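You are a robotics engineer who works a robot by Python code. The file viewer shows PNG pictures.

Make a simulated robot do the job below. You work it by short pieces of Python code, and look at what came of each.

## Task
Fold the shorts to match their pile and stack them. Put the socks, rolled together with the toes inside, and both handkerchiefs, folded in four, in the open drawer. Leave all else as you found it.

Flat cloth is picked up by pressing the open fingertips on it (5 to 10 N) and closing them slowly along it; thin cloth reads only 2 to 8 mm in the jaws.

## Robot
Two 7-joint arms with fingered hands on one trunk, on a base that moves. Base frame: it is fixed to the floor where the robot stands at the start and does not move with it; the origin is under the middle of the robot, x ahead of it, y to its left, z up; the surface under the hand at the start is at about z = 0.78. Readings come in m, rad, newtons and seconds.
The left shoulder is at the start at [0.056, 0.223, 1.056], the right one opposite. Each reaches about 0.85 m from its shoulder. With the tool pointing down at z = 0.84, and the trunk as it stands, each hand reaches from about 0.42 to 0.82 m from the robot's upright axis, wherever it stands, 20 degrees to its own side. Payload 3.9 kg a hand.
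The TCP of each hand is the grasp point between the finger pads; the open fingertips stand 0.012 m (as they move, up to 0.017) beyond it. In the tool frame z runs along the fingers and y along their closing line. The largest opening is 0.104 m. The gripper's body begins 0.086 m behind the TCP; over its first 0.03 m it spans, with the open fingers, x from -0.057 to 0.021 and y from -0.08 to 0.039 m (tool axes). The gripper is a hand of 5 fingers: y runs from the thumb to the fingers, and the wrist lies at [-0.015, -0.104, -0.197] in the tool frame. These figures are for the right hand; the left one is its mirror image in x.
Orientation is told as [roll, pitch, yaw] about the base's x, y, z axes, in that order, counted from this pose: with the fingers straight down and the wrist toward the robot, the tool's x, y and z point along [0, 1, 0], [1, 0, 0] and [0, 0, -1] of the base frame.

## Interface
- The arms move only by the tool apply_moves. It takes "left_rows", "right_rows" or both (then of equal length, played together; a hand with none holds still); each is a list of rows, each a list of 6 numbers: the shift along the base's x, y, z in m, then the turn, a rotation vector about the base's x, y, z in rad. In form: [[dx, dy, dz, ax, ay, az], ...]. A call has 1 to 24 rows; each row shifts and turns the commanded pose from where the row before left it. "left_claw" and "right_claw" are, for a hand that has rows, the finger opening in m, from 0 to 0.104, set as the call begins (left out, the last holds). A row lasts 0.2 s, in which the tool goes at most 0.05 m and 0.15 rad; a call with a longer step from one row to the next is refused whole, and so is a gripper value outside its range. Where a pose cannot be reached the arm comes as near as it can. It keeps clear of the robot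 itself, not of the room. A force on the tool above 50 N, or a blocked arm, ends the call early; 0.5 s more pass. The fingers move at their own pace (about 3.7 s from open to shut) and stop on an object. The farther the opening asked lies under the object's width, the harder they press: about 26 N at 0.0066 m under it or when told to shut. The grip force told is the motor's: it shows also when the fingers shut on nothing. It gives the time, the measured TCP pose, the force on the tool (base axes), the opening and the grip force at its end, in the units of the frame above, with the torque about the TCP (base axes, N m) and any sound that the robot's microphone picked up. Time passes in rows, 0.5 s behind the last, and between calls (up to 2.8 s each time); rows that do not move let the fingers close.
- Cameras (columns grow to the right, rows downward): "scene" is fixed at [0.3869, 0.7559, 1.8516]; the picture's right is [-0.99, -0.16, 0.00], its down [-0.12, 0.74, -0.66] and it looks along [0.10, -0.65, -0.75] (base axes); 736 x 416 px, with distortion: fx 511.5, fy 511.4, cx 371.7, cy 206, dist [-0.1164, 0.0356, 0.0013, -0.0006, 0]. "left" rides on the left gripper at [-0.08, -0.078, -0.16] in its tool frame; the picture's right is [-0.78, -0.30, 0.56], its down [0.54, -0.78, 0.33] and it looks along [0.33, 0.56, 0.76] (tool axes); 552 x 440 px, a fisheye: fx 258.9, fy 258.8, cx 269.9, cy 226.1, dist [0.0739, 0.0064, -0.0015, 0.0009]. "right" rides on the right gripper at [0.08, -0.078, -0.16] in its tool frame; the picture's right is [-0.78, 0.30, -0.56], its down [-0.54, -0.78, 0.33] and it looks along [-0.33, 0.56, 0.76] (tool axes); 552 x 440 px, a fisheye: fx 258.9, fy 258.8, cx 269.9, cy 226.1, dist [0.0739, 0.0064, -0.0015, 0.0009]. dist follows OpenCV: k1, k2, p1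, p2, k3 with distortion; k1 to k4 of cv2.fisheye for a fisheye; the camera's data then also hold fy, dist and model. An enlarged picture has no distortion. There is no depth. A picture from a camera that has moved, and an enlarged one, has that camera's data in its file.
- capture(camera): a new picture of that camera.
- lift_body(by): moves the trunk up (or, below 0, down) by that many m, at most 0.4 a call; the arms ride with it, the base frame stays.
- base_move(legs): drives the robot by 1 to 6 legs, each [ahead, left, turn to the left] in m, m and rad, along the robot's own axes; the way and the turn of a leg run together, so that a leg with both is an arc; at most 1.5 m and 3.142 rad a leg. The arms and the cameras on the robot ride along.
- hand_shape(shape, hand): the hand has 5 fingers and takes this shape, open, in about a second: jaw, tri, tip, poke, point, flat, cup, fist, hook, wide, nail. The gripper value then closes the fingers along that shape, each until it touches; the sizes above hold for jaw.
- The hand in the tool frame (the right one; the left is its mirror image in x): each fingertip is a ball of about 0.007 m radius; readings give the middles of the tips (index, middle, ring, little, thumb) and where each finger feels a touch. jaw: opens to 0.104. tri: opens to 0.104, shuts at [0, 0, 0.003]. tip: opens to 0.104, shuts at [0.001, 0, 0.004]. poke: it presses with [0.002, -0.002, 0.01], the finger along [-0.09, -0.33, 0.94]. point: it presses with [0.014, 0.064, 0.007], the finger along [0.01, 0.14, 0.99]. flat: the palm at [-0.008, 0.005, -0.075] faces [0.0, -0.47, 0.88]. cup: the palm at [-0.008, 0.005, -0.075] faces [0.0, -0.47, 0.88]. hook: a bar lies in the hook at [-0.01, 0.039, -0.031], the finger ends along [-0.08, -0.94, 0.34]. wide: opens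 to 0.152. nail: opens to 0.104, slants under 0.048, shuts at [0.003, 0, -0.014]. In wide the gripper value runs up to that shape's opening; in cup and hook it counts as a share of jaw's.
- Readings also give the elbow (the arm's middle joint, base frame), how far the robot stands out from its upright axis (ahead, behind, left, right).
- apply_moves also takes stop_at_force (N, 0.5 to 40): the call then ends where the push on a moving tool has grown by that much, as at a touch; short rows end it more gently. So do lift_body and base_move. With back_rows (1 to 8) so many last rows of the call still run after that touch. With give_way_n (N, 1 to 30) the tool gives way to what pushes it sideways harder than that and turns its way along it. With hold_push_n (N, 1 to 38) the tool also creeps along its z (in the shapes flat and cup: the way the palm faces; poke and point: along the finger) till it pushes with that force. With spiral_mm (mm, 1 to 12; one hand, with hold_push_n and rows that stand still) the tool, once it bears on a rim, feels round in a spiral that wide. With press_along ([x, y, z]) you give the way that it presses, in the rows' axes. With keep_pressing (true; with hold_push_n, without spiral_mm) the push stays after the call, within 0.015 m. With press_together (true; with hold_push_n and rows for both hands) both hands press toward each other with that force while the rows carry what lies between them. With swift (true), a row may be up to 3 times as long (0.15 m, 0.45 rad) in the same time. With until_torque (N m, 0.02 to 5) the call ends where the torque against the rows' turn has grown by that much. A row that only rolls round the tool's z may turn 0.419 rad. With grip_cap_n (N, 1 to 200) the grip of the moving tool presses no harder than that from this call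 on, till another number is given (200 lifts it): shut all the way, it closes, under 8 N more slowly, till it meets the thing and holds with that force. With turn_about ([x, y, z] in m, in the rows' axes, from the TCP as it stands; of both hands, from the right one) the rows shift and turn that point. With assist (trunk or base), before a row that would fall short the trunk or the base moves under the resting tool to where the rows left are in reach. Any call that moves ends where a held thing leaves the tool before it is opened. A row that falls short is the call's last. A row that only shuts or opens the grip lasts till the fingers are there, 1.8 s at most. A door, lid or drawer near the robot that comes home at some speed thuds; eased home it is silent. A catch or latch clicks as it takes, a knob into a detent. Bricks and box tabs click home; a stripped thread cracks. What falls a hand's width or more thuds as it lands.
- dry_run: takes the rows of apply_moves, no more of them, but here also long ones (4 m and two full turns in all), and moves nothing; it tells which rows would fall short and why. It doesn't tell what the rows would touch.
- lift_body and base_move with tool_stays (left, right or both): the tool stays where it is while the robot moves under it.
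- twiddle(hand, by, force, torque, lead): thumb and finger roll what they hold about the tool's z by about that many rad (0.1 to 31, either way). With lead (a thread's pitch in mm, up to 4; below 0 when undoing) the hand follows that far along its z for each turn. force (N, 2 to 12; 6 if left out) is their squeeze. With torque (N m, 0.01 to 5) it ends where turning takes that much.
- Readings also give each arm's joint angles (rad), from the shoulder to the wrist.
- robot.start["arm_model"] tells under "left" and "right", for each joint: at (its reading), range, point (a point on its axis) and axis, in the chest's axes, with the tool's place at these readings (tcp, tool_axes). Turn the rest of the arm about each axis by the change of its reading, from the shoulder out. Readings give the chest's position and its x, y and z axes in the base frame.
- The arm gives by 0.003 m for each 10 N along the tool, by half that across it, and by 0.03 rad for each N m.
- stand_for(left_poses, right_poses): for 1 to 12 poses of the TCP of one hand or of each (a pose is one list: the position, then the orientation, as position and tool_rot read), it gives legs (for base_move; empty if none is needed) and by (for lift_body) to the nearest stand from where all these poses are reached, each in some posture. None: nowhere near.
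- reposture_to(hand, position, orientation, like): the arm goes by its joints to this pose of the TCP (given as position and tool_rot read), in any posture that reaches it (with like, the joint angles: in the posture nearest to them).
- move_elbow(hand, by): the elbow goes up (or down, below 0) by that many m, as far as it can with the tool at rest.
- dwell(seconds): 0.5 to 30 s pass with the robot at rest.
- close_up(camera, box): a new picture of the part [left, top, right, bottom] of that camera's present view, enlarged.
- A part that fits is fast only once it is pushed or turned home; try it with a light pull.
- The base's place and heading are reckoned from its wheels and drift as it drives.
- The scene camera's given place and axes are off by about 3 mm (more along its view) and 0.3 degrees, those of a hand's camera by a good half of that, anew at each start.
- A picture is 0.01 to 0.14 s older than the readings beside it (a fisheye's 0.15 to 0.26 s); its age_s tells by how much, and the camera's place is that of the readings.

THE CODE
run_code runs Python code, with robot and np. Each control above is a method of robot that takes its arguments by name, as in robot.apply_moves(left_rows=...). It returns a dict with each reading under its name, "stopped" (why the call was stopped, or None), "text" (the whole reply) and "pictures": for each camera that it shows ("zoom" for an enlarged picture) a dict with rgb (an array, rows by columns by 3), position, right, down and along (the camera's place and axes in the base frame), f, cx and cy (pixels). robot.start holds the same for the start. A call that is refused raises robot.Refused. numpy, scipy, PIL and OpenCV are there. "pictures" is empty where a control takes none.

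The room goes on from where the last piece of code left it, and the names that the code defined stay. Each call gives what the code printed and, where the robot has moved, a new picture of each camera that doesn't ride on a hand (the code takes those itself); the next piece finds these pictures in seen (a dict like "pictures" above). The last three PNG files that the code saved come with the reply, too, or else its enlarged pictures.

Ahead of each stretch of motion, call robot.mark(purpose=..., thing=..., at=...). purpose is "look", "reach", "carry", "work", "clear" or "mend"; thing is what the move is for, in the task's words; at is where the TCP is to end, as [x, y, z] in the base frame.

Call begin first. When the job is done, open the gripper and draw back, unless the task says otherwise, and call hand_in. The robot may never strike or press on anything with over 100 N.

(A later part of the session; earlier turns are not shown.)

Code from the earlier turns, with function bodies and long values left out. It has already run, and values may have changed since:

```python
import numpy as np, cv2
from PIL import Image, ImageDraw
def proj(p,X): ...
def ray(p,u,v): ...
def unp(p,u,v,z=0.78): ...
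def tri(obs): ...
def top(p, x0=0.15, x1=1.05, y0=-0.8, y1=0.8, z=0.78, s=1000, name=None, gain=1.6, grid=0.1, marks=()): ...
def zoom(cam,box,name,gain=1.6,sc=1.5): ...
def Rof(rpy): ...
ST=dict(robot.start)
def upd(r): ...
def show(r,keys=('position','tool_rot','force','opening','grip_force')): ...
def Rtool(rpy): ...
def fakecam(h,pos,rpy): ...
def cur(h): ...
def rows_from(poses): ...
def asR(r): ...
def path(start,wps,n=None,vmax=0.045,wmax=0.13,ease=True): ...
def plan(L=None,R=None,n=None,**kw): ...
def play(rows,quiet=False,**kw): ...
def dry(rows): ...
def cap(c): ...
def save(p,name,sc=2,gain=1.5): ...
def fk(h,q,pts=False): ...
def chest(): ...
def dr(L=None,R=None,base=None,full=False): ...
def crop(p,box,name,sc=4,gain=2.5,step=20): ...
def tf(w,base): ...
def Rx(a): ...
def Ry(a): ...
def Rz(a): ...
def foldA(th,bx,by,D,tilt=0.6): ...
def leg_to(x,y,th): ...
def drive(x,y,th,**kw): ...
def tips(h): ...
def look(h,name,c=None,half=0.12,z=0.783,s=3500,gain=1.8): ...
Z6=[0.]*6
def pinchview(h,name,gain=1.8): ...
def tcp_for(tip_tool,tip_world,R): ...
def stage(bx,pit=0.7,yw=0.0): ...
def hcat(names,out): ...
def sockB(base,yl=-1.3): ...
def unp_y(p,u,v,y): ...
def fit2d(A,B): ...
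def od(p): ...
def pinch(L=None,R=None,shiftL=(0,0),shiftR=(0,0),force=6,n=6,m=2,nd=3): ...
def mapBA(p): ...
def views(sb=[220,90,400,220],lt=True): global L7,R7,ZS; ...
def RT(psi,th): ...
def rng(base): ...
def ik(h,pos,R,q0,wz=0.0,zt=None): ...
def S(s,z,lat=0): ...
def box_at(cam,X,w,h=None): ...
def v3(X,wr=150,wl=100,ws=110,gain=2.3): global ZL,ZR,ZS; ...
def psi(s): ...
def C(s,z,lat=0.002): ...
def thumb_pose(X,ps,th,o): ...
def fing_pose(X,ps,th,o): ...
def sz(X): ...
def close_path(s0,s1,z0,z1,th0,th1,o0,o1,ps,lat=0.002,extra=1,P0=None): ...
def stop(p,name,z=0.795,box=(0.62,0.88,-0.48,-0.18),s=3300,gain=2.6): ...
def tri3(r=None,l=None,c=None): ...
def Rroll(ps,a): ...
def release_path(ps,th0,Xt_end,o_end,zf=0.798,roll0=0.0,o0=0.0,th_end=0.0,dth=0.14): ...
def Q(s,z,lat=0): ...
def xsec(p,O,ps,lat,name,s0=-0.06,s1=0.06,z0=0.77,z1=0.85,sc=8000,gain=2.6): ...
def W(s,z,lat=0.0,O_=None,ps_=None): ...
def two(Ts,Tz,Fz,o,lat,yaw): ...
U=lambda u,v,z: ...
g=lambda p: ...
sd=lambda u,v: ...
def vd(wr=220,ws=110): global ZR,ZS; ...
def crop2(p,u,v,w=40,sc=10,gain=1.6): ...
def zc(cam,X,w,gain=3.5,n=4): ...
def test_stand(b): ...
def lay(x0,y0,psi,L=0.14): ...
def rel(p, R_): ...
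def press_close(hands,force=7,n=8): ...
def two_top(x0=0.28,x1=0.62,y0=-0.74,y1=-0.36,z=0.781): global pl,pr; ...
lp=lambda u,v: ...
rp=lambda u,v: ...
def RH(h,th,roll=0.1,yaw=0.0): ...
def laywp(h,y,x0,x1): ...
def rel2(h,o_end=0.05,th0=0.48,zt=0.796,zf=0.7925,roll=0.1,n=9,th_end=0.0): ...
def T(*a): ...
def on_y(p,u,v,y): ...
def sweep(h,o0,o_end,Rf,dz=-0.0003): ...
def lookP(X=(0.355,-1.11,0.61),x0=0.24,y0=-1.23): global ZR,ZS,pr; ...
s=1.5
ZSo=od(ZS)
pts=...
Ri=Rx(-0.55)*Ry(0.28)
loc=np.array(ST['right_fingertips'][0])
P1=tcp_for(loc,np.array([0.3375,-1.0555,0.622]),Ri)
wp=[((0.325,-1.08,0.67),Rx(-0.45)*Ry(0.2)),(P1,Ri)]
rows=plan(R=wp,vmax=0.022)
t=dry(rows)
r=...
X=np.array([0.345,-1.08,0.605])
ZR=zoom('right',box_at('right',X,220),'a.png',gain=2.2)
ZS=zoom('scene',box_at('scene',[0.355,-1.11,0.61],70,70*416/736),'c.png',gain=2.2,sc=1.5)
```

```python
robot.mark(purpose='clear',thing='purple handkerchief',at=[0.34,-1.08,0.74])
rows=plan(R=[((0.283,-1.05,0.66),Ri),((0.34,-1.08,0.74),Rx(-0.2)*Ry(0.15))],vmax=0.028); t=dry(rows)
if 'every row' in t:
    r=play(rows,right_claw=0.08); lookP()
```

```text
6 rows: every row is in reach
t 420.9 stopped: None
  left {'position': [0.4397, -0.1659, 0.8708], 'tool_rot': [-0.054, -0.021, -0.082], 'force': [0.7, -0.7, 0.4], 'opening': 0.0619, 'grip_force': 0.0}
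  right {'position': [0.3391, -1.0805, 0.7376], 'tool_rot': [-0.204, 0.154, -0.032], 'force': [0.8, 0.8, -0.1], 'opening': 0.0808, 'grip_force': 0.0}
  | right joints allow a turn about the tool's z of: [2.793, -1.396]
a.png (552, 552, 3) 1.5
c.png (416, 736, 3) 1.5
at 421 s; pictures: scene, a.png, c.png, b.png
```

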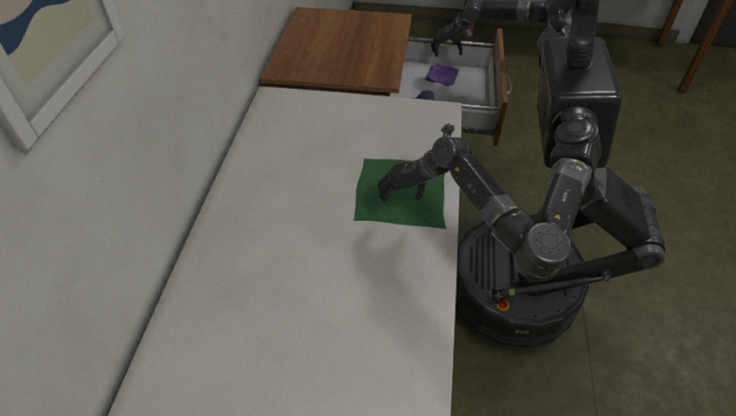

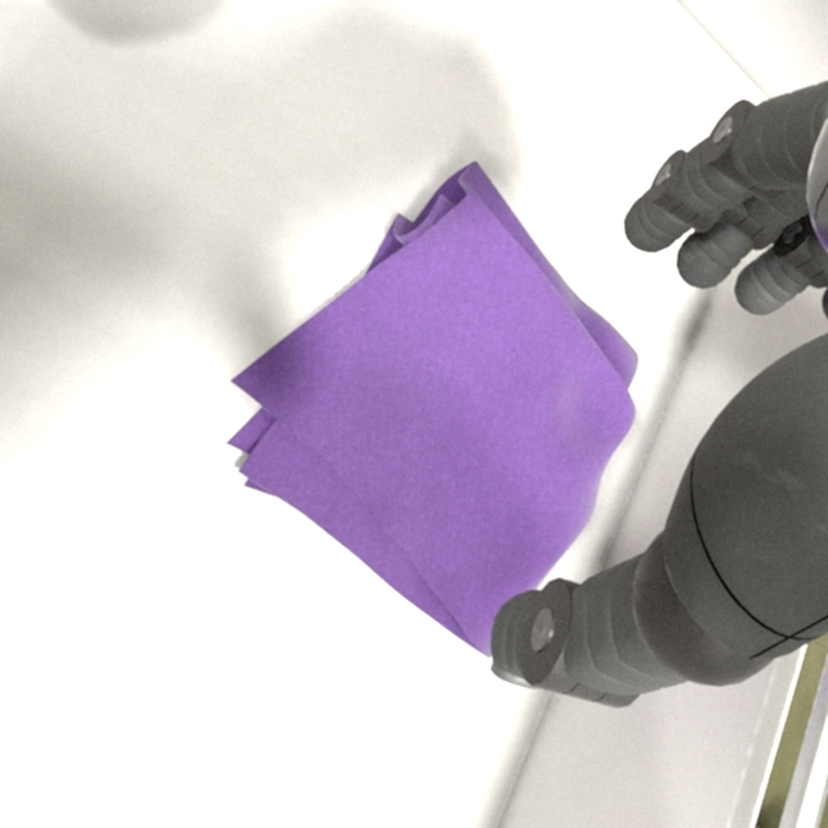

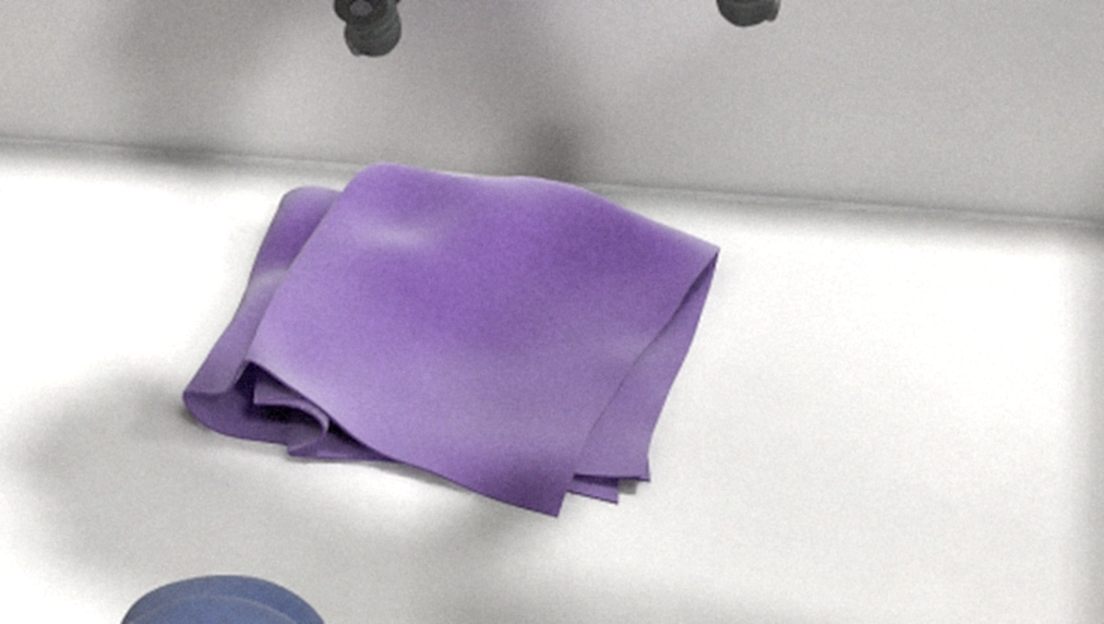

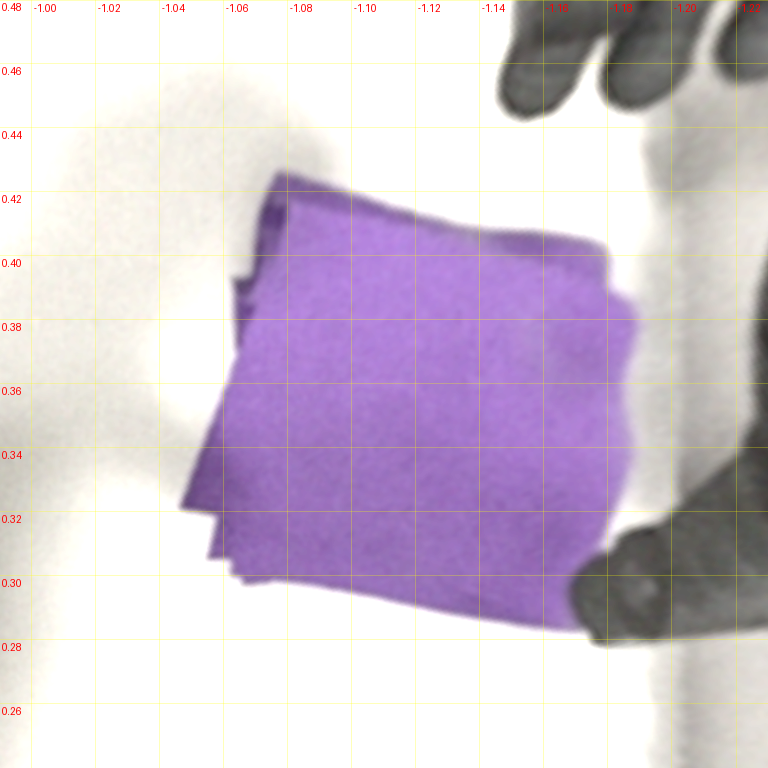

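```python
RR=Rz(0.12)*Rx(0.05)*Ry(-0.015); RL=Rz(-0.12)*Rx(-0.05)*Ry(-0.015)
wp=[((0.345,-1.03,0.86),Rx(-0.1)*Ry(0.08)),((0.39,-0.78,0.93),RT(0.05,0.0)),((0.435,-0.48,0.915),RR),((0.445,-0.36,0.87),RR)]
rows=plan(R=wp,vmax=0.045); t=dry(rows)
if 'every row' in t:
    robot.mark(purpose='reach',thing='green handkerchief',at=[0.445,-0.355,0.795])
    r=play(rows,right_claw=0.064); print(ST['right_elbow'],ST['left_elbow'])
    two_top(x0=0.28,x1=0.62,y0=-0.43,y1=-0.09)
    ps=cap('scene'); top(od(ps),x0=0.28,x1=0.62,y0=-0.43,y1=-0.09,z=0.781,s=2200,grid=0.05,gain=2.0,name='b.png')
```

```text
20 rows: every row is in reach
t 427.7 stopped: None
  left {'position': [0.4404, -0.1643, 0.8699], 'tool_rot': [-0.056, -0.019, -0.082], 'force': [0.7, -0.7, 0.5], 'opening': 0.0619, 'grip_force': 0.1}
  right {'position': [0.4452, -0.3609, 0.8708], 'tool_rot': [0.049, -0.016, 0.112], 'force': [0.2, -0.5, 0.1], 'opening': 0.0645, 'grip_force': 0.0}
  | right joints allow a turn about the tool's z of: [1.92, -3.84]
[0.352, -0.694, 0.996] [0.138, 0.097, 1.023]
at 428 s; pictures: scene, v.png, a.png, b.png
```

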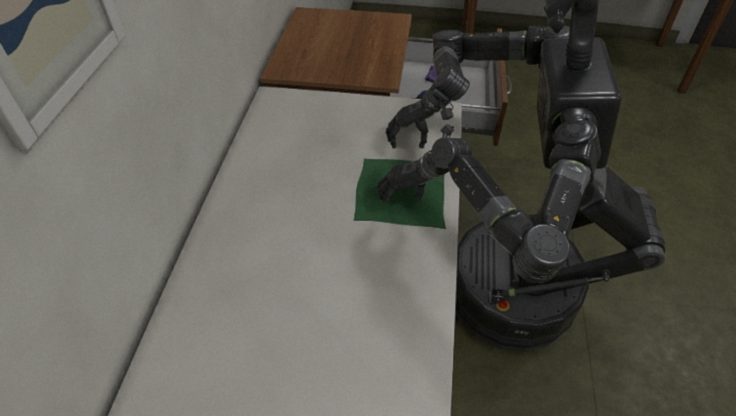

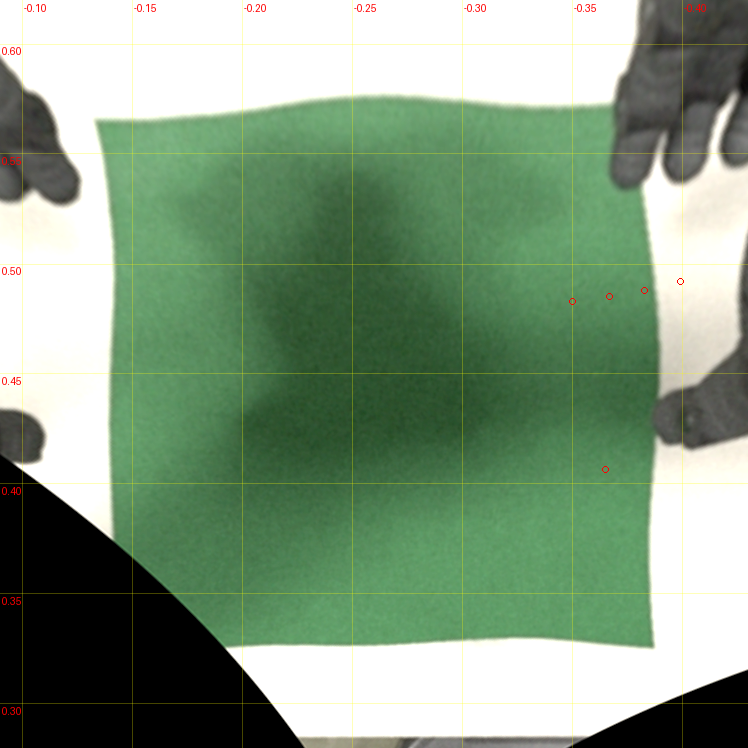

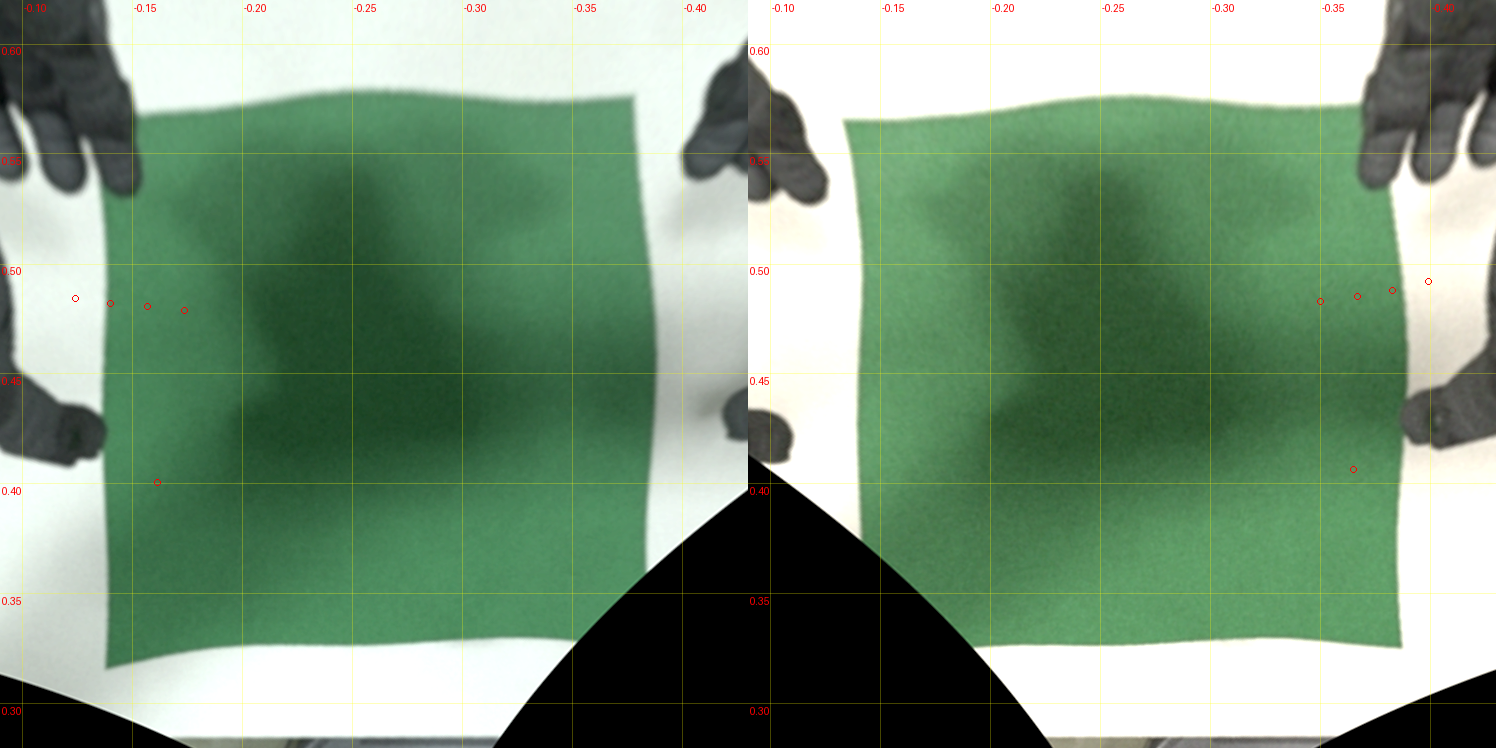

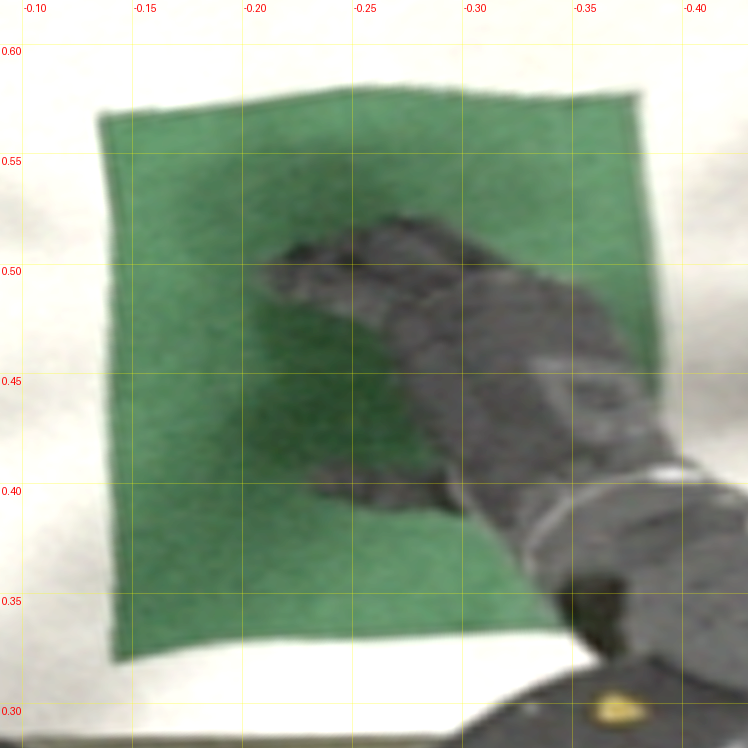

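```python
rows=plan(L=[((0.4455,-0.1715,0.798),RL)],R=[((0.451,-0.3555,0.798),RR)],vmax=0.02); t=dry(rows)
if 'every row' in t:
    r=play(rows,left_claw=0.066); print(ST['right_elbow'],ST['left_elbow'])
    if not r['stopped']:
        robot.mark(purpose='reach',thing='green handkerchief (pinch at the midline)',at=[0.451,-0.3555,0.792])
        r=upd(robot.apply_moves(left_rows=[Z6]*4,right_rows=[Z6]*4,hold_push_n=7)); show(r)
        print(ST['left_touch'] if 'left_touch' in ST else None, ST['right_touch'])
        two_top(x0=0.28,x1=0.62,y0=-0.43,y1=-0.09)
```

```text
5 rows: every row is in reach
t 429.1 stopped: None
  left {'position': [0.4452, -0.1718, 0.7978], 'tool_rot': [-0.051, -0.012, -0.119], 'force': [0.6, -0.9, 0.6], 'opening': 0.0647, 'grip_force': 0.0}
  right {'position': [0.4512, -0.3546, 0.7977], 'tool_rot': [0.049, -0.016, 0.122], 'force': [0.1, -0.6, 0.1], 'opening': 0.0645, 'grip_force': 0.1}
  | left joints allow a turn about the tool's z of: [3.665, -2.094]
  | right joints allow a turn about the tool's z of: [1.92, -3.84]
[0.342, -0.695, 0.959] [0.141, 0.092, 1.0]
t 430.5 stopped: None
  left {'position': [0.4461, -0.1725, 0.7921], 'tool_rot': [-0.051, -0.014, -0.119], 'force': [1.1, -0.3, 11.7], 'opening': 0.0664, 'grip_force': 0.0}
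  right {'position': [0.4511, -0.3546, 0.7923], 'tool_rot': [0.051, -0.012, 0.121], 'force': [1.0, -0.6, 8.2], 'opening': 0.0643, 'grip_force': 0.2}
  | left joints allow a turn about the tool's z of: [3.665, -2.094]
  | right joints allow a turn about the tool's z of: [1.92, -3.84]
None [[0.0102, 0.0369, 0.0118], None, None, None, None]
at 430 s; pictures: scene, u.png, v.png, a.png
```

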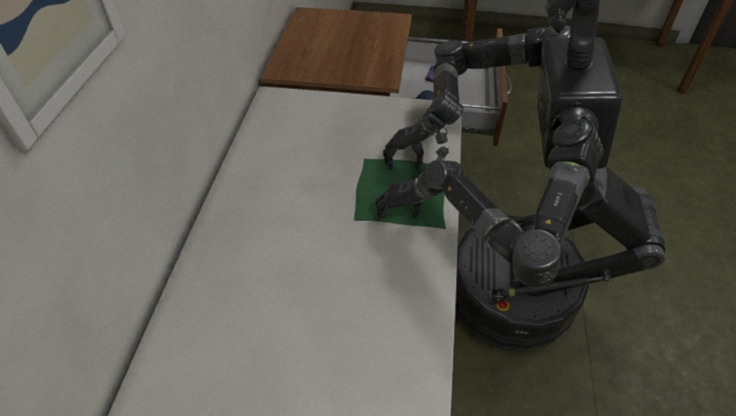

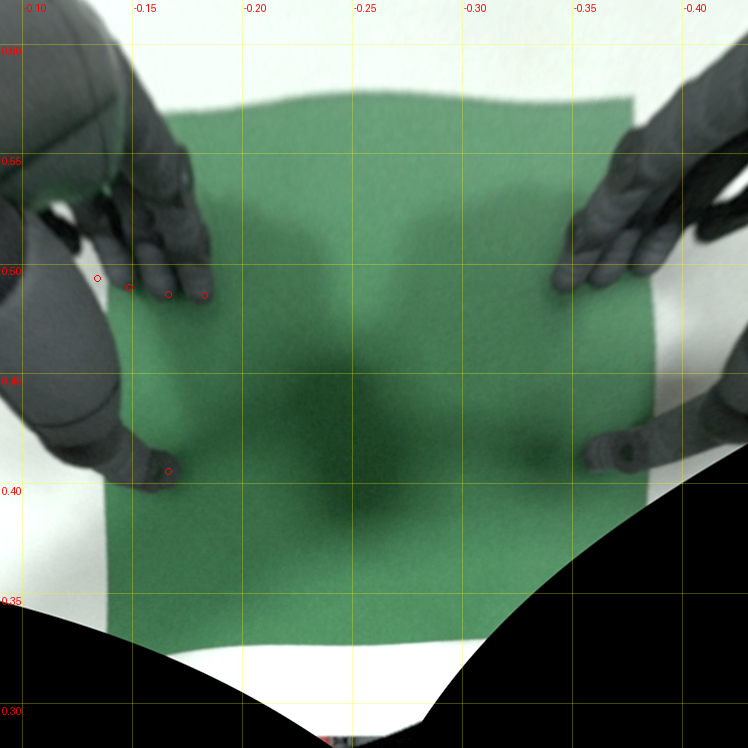

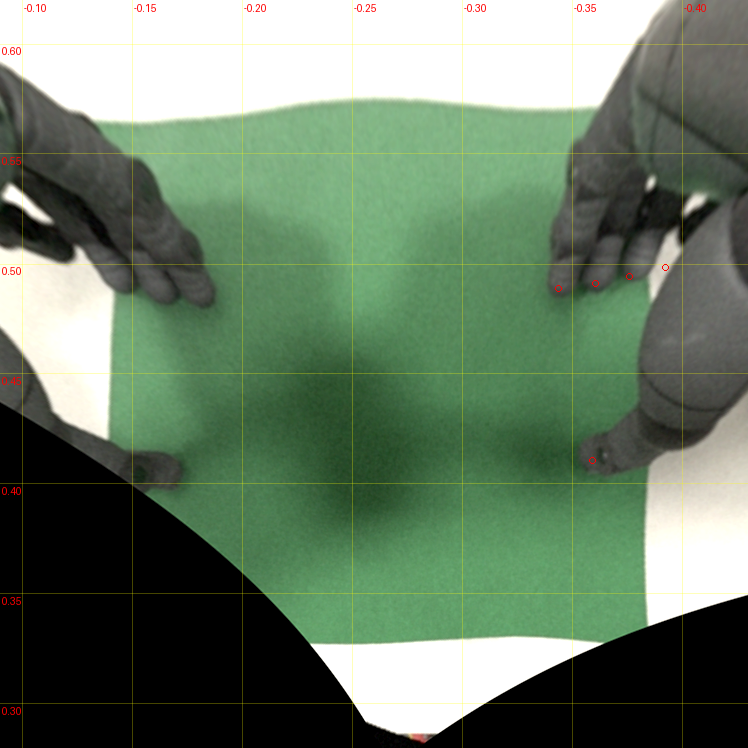

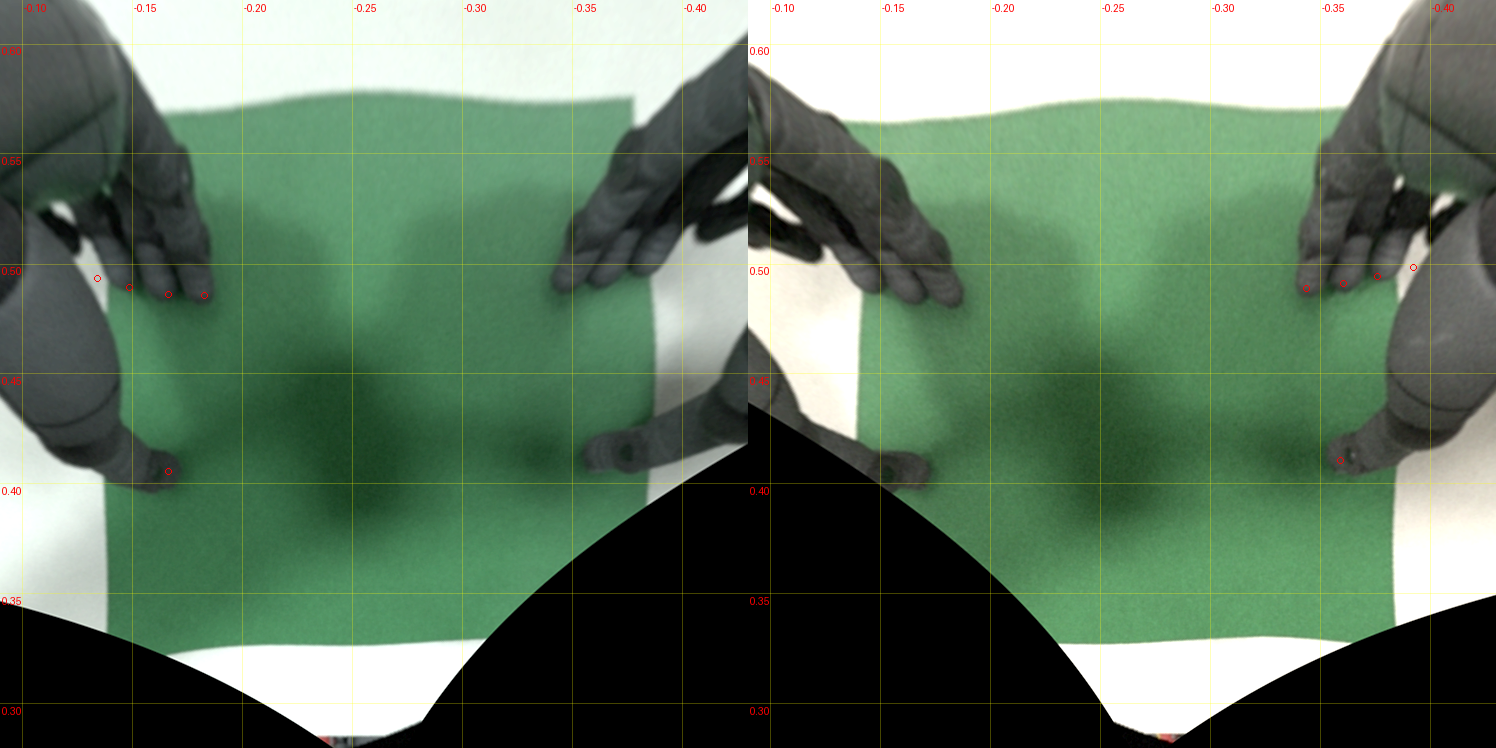

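```python
r=upd(robot.apply_moves(left_rows=[Z6]*4,right_rows=[Z6]*4,hold_push_n=7,left_claw=0.0,right_claw=0.0)); show(r)
two_top(x0=0.28,x1=0.62,y0=-0.43,y1=-0.09)
X=np.array([0.448,-0.26,0.79])
ZS=zoom('scene',box_at('scene',X,130,130*416/736),'c.png',gain=2.6,sc=1.5)
ZR=zoom('right',box_at('right',X,330),'u.png',gain=2.0,sc=1.3); ZL=zoom('left',box_at('left',X,330),'v.png',gain=2.0,sc=1.3); hcat(['v.png','u.png'],'b.png')
Image.open('a.png').save('a.png'); Image.open('c.png').save('c.png')
```

```text
t 434.4 stopped: None
  left {'position': [0.4458, -0.1727, 0.7922], 'tool_rot': [-0.052, -0.019, -0.119], 'force': [0.1, -1.3, 7.4], 'opening': 0.0, 'grip_force': 26.4}
  right {'position': [0.4505, -0.3532, 0.7925], 'tool_rot': [0.052, -0.017, 0.124], 'force': [-0.7, 1.5, 6.7], 'opening': 0.0, 'grip_force': 26.3}
  | left joints allow a turn about the tool's z of: [3.665, -2.094]
  | right joints allow a turn about the tool's z of: [1.92, -3.84]
c.png (416, 736, 3) 1.5
u.png (552, 552, 3) 1.3
v.png (552, 552, 3) 1.3
at 436 s; pictures: scene, b.png, a.png, c.png
```

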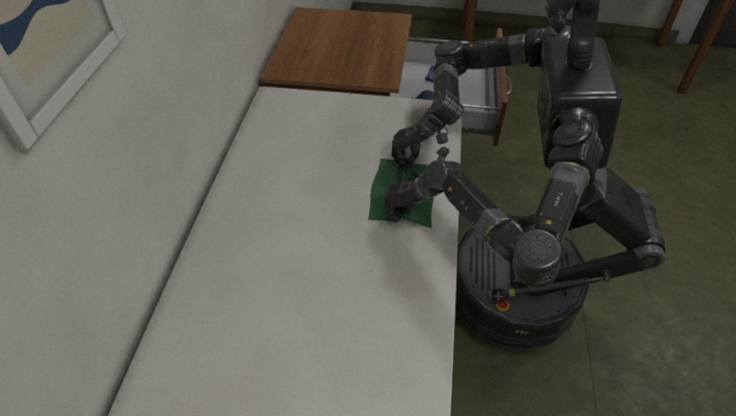

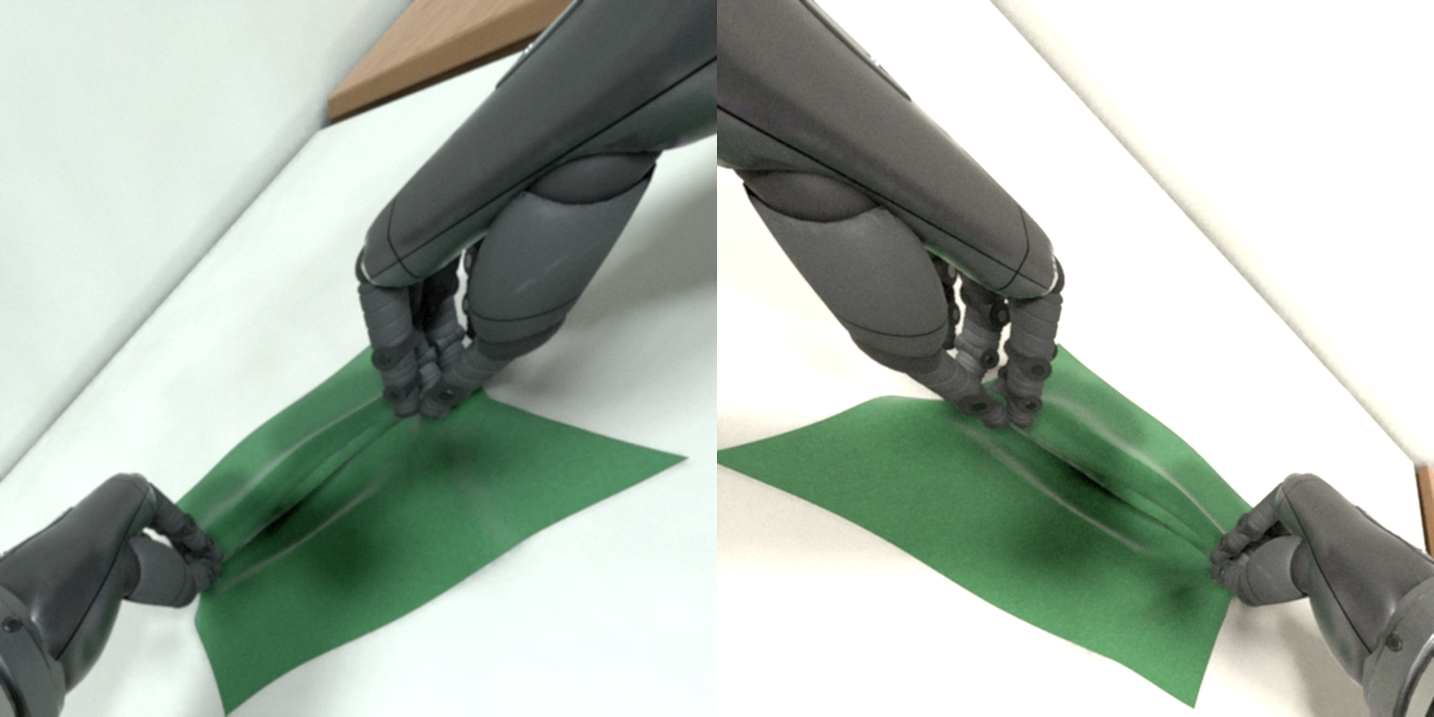

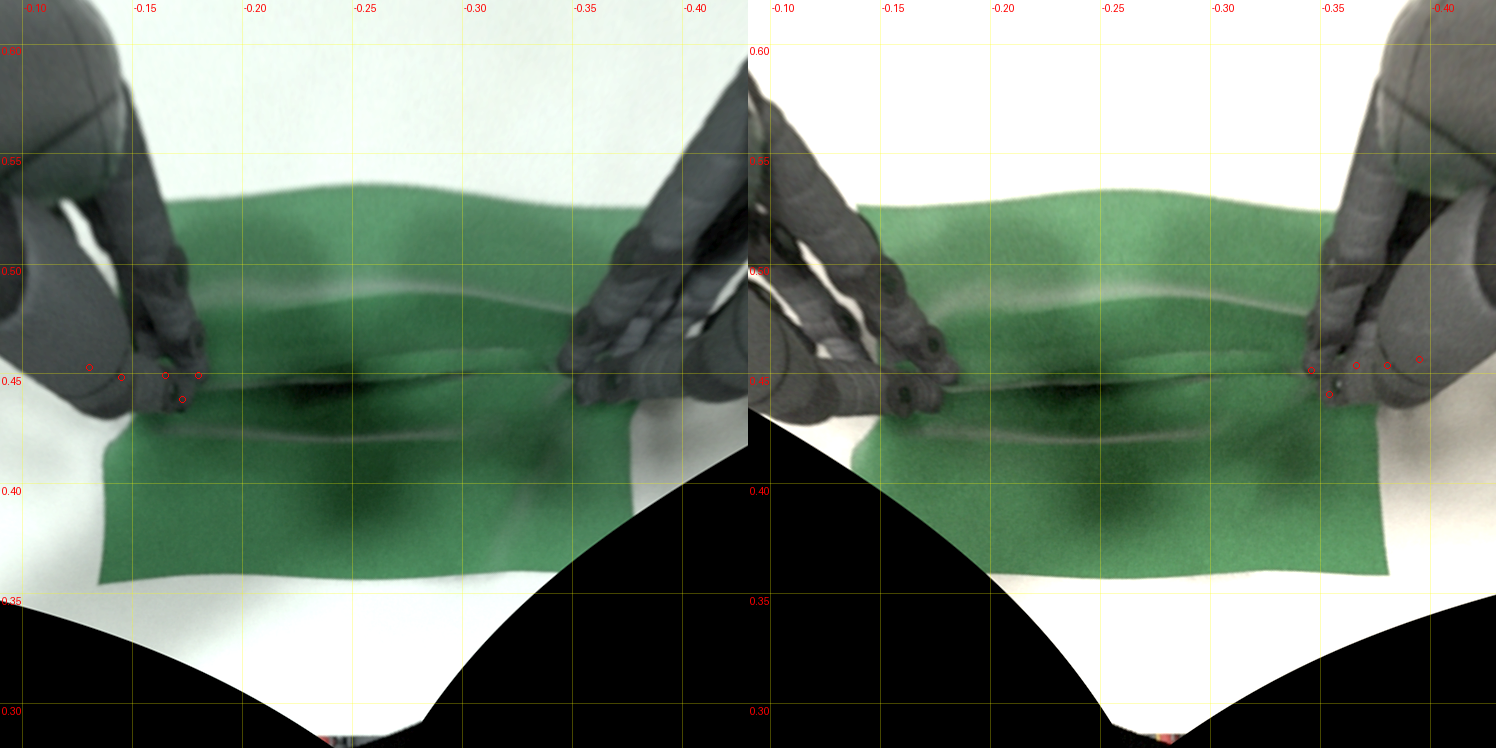

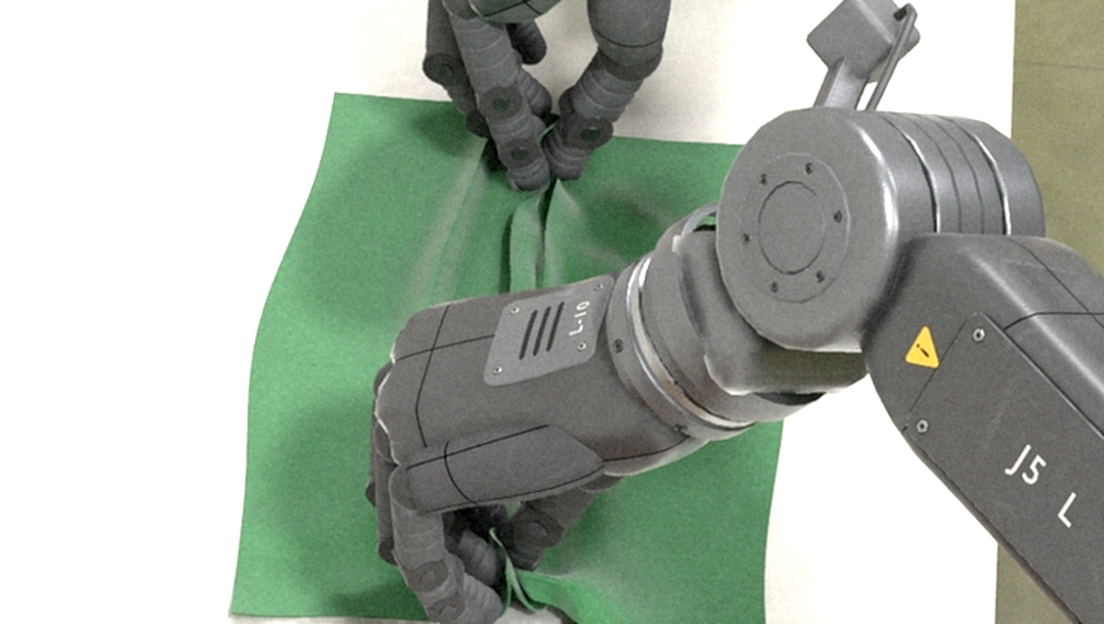

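```python
robot.mark(purpose='work',thing='green handkerchief (first fold)',at=[0.445,-0.355,0.925])
rows=plan(L=[((0.4455,-0.1715,0.85),RL)],R=[((0.449,-0.3555,0.85),RR)],vmax=0.012)
r=play(rows)
def look2(X,w=330):
    global ZS,ZR,ZL
    X=np.array(X)
    ZR=zoom('right',box_at('right',X,w),'u.png',gain=2.0,sc=1.3); ZL=zoom('left',box_at('left',X,w),'v.png',gain=2.0,sc=1.3); hcat(['v.png','u.png'],'b.png')
    ZS=zoom('scene',box_at('scene',X+[0,0.03,0],150,150*416/736),'c.png',gain=2.6,sc=1.5)
look2([0.448,-0.26,0.82])
```

```text
t 437.2 stopped: None
  left {'position': [0.4448, -0.1714, 0.8464], 'tool_rot': [-0.051, -0.014, -0.117], 'force': [0.6, -1.4, 0.3], 'opening': 0.0, 'grip_force': 26.3}
  right {'position': [0.45, -0.3562, 0.8463], 'tool_rot': [0.051, -0.014, 0.122], 'force': [0.0, 0.2, -0.5], 'opening': 0.0, 'grip_force': 25.9}
  | left joints allow a turn about the tool's z of: [3.665, -2.094]
  | right joints allow a turn about the tool's z of: [1.92, -3.84]
u.png (552, 552, 3) 1.3
v.png (552, 552, 3) 1.3
c.png (416, 736, 3) 1.5
at 437 s; pictures: scene, v.png, b.png, c.png
```

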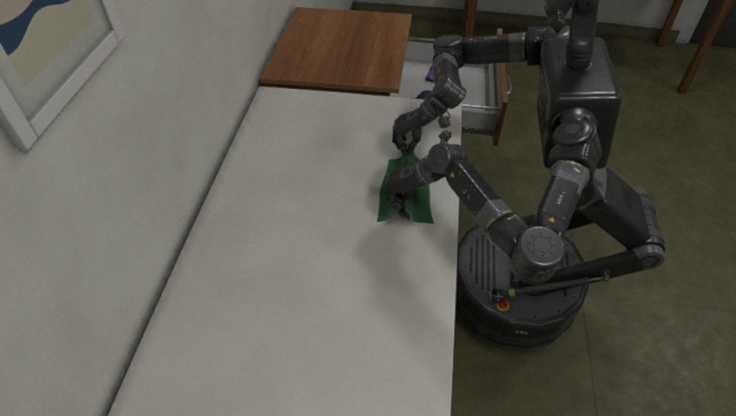

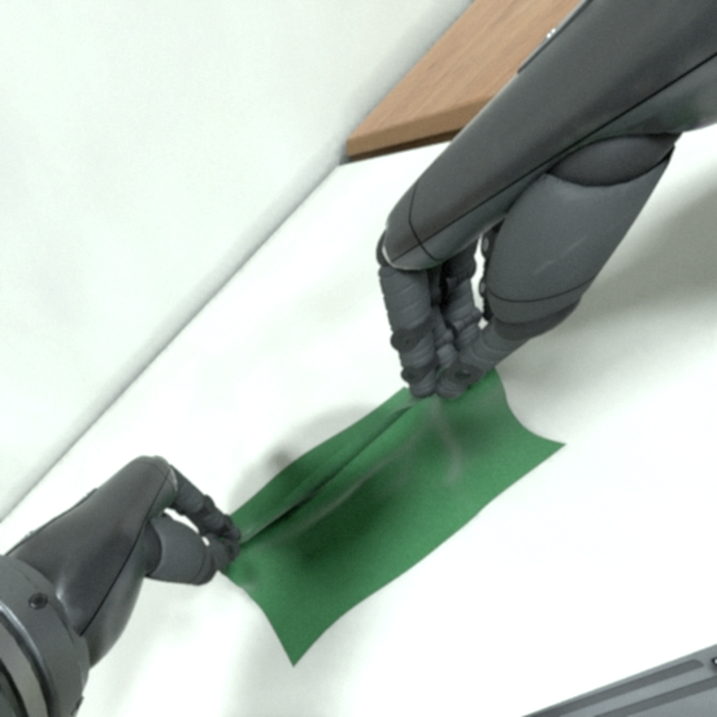

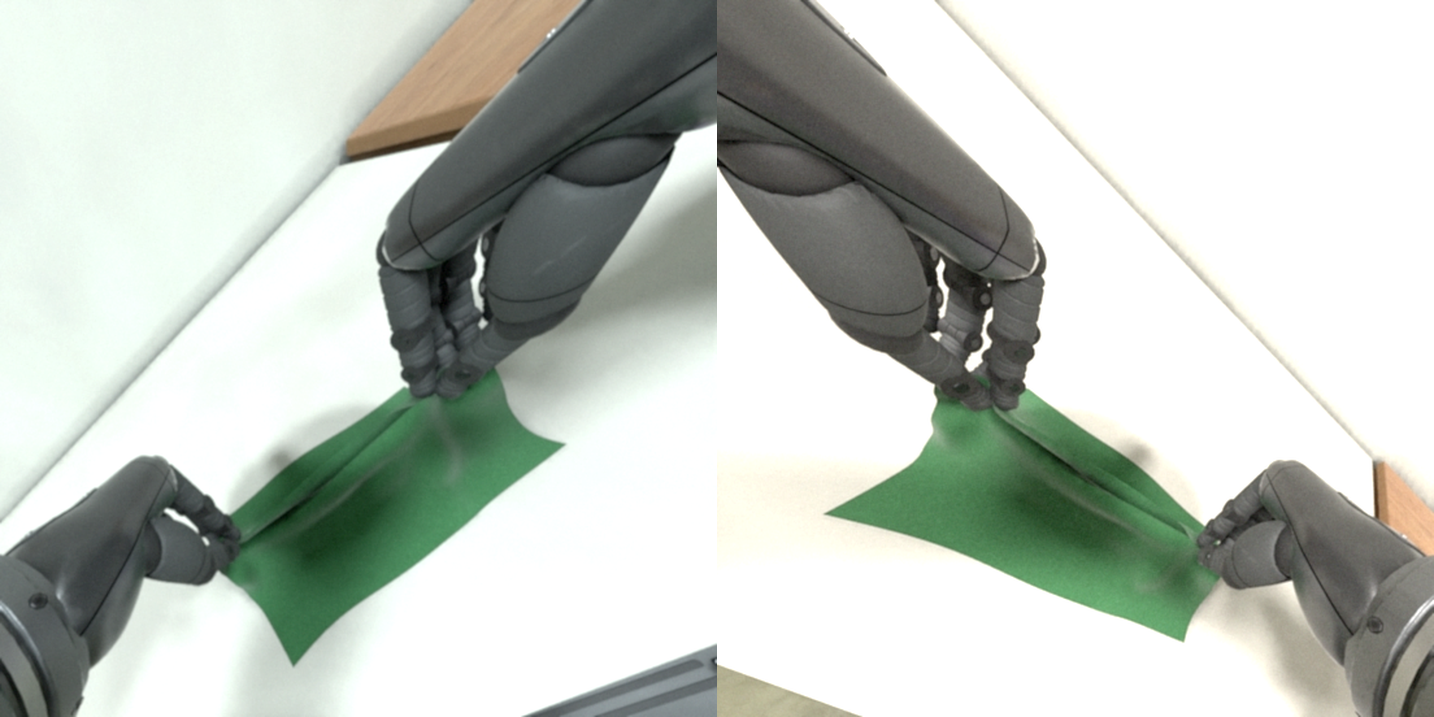

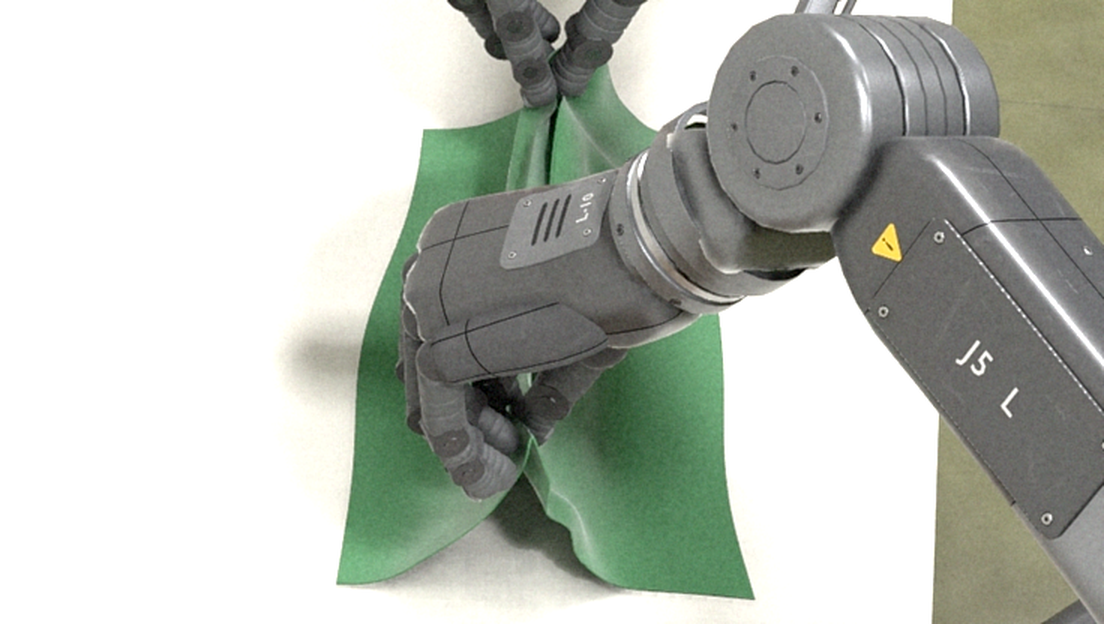

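```python
a=zc('right',[0.448,-0.30,0.84],150,gain=3.2); b=zc('left',[0.448,-0.22,0.84],150,gain=3.2)
Image.fromarray(np.hstack([b,a])).resize((1500,750),Image.LANCZOS).save('a.png')
a=zc('scene',[0.447,-0.15,0.83],45,gain=3.5); b=zc('scene',[0.45,-0.33,0.84],45,gain=3.5)
Image.fromarray(np.vstack([b,a])).resize((1000,1130),Image.LANCZOS).save('c.png')
```

```text
at 437 s; pictures: a.png, c.png
```

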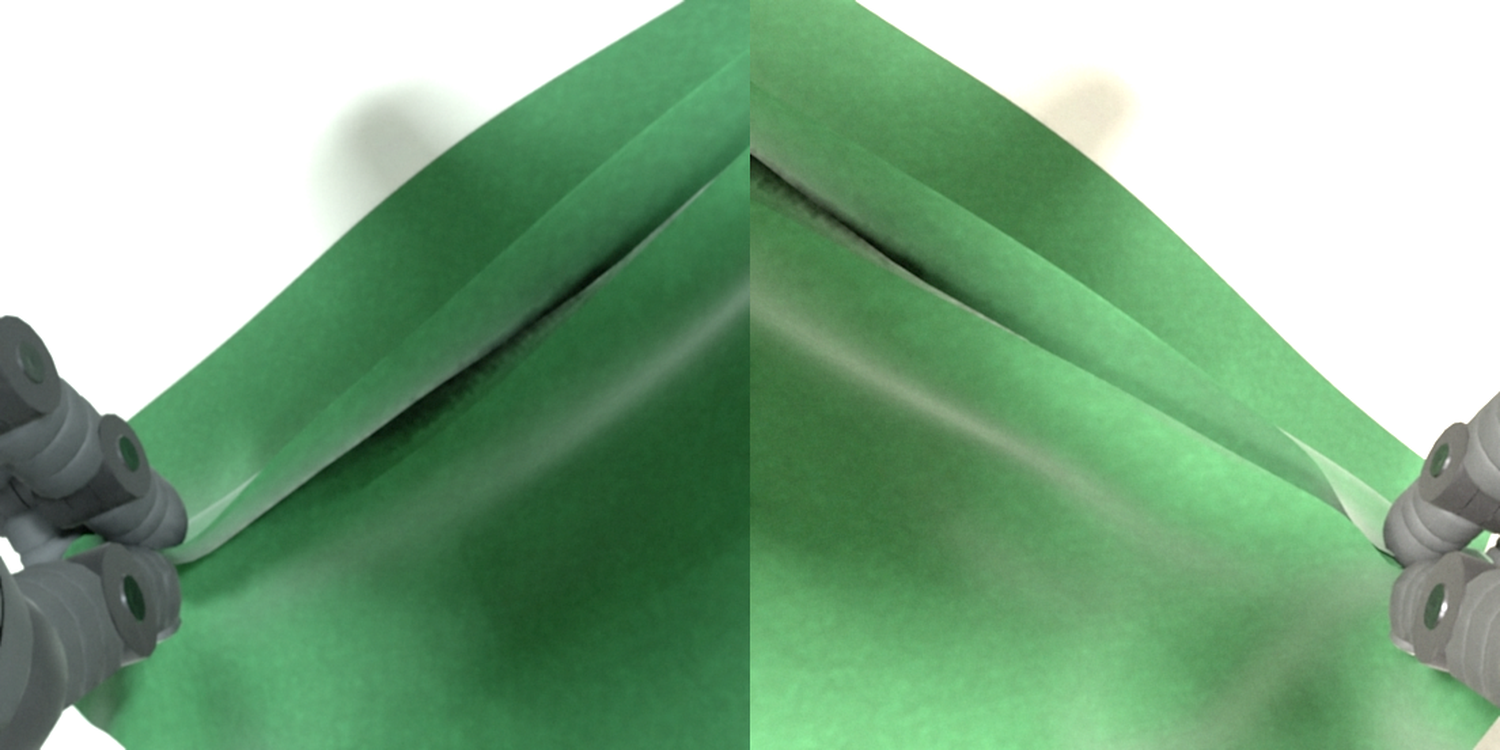

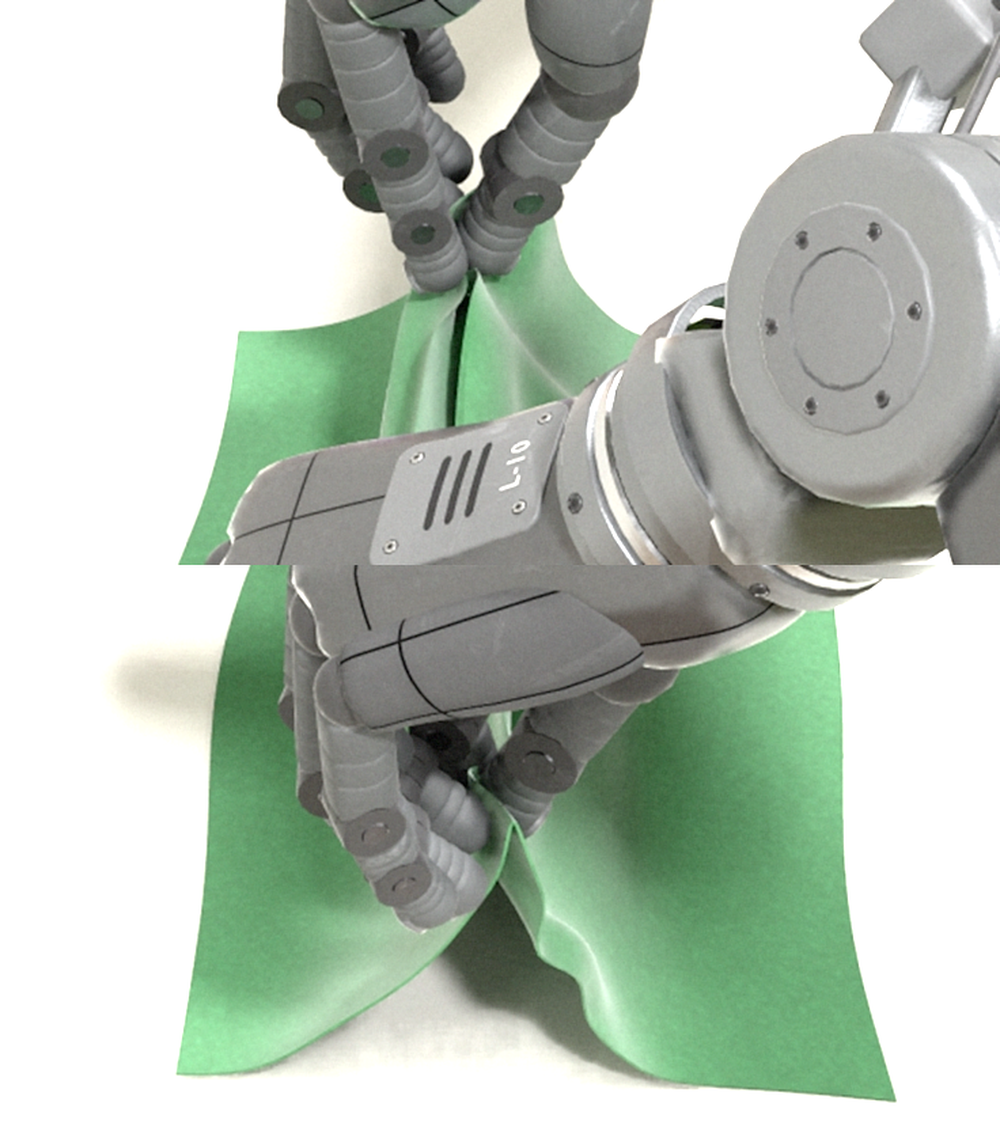

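```python
rows=plan(L=[((0.441,-0.171,0.915),RL)],R=[((0.443,-0.356,0.915),RR)],vmax=0.02)
r=play(rows)
look2([0.442,-0.26,0.87])
```

```text
t 438.7 stopped: None
  left {'position': [0.4413, -0.1708, 0.9156], 'tool_rot': [-0.051, -0.014, -0.119], 'force': [0.3, -1.7, 0.6], 'opening': 0.0, 'grip_force': 26.2}
  right {'position': [0.4428, -0.3563, 0.9151], 'tool_rot': [0.049, -0.014, 0.115], 'force': [0.0, 0.3, -0.4], 'opening': 0.0, 'grip_force': 25.9}
  | left joints allow a turn about the tool's z of: [3.665, -2.443]
  | right joints allow a turn about the tool's z of: [1.92, -3.491]
u.png (552, 552, 3) 1.3
v.png (552, 552, 3) 1.3
c.png (416, 736, 3) 1.5
at 440 s; pictures: scene, v.png, b.png, c.png
```

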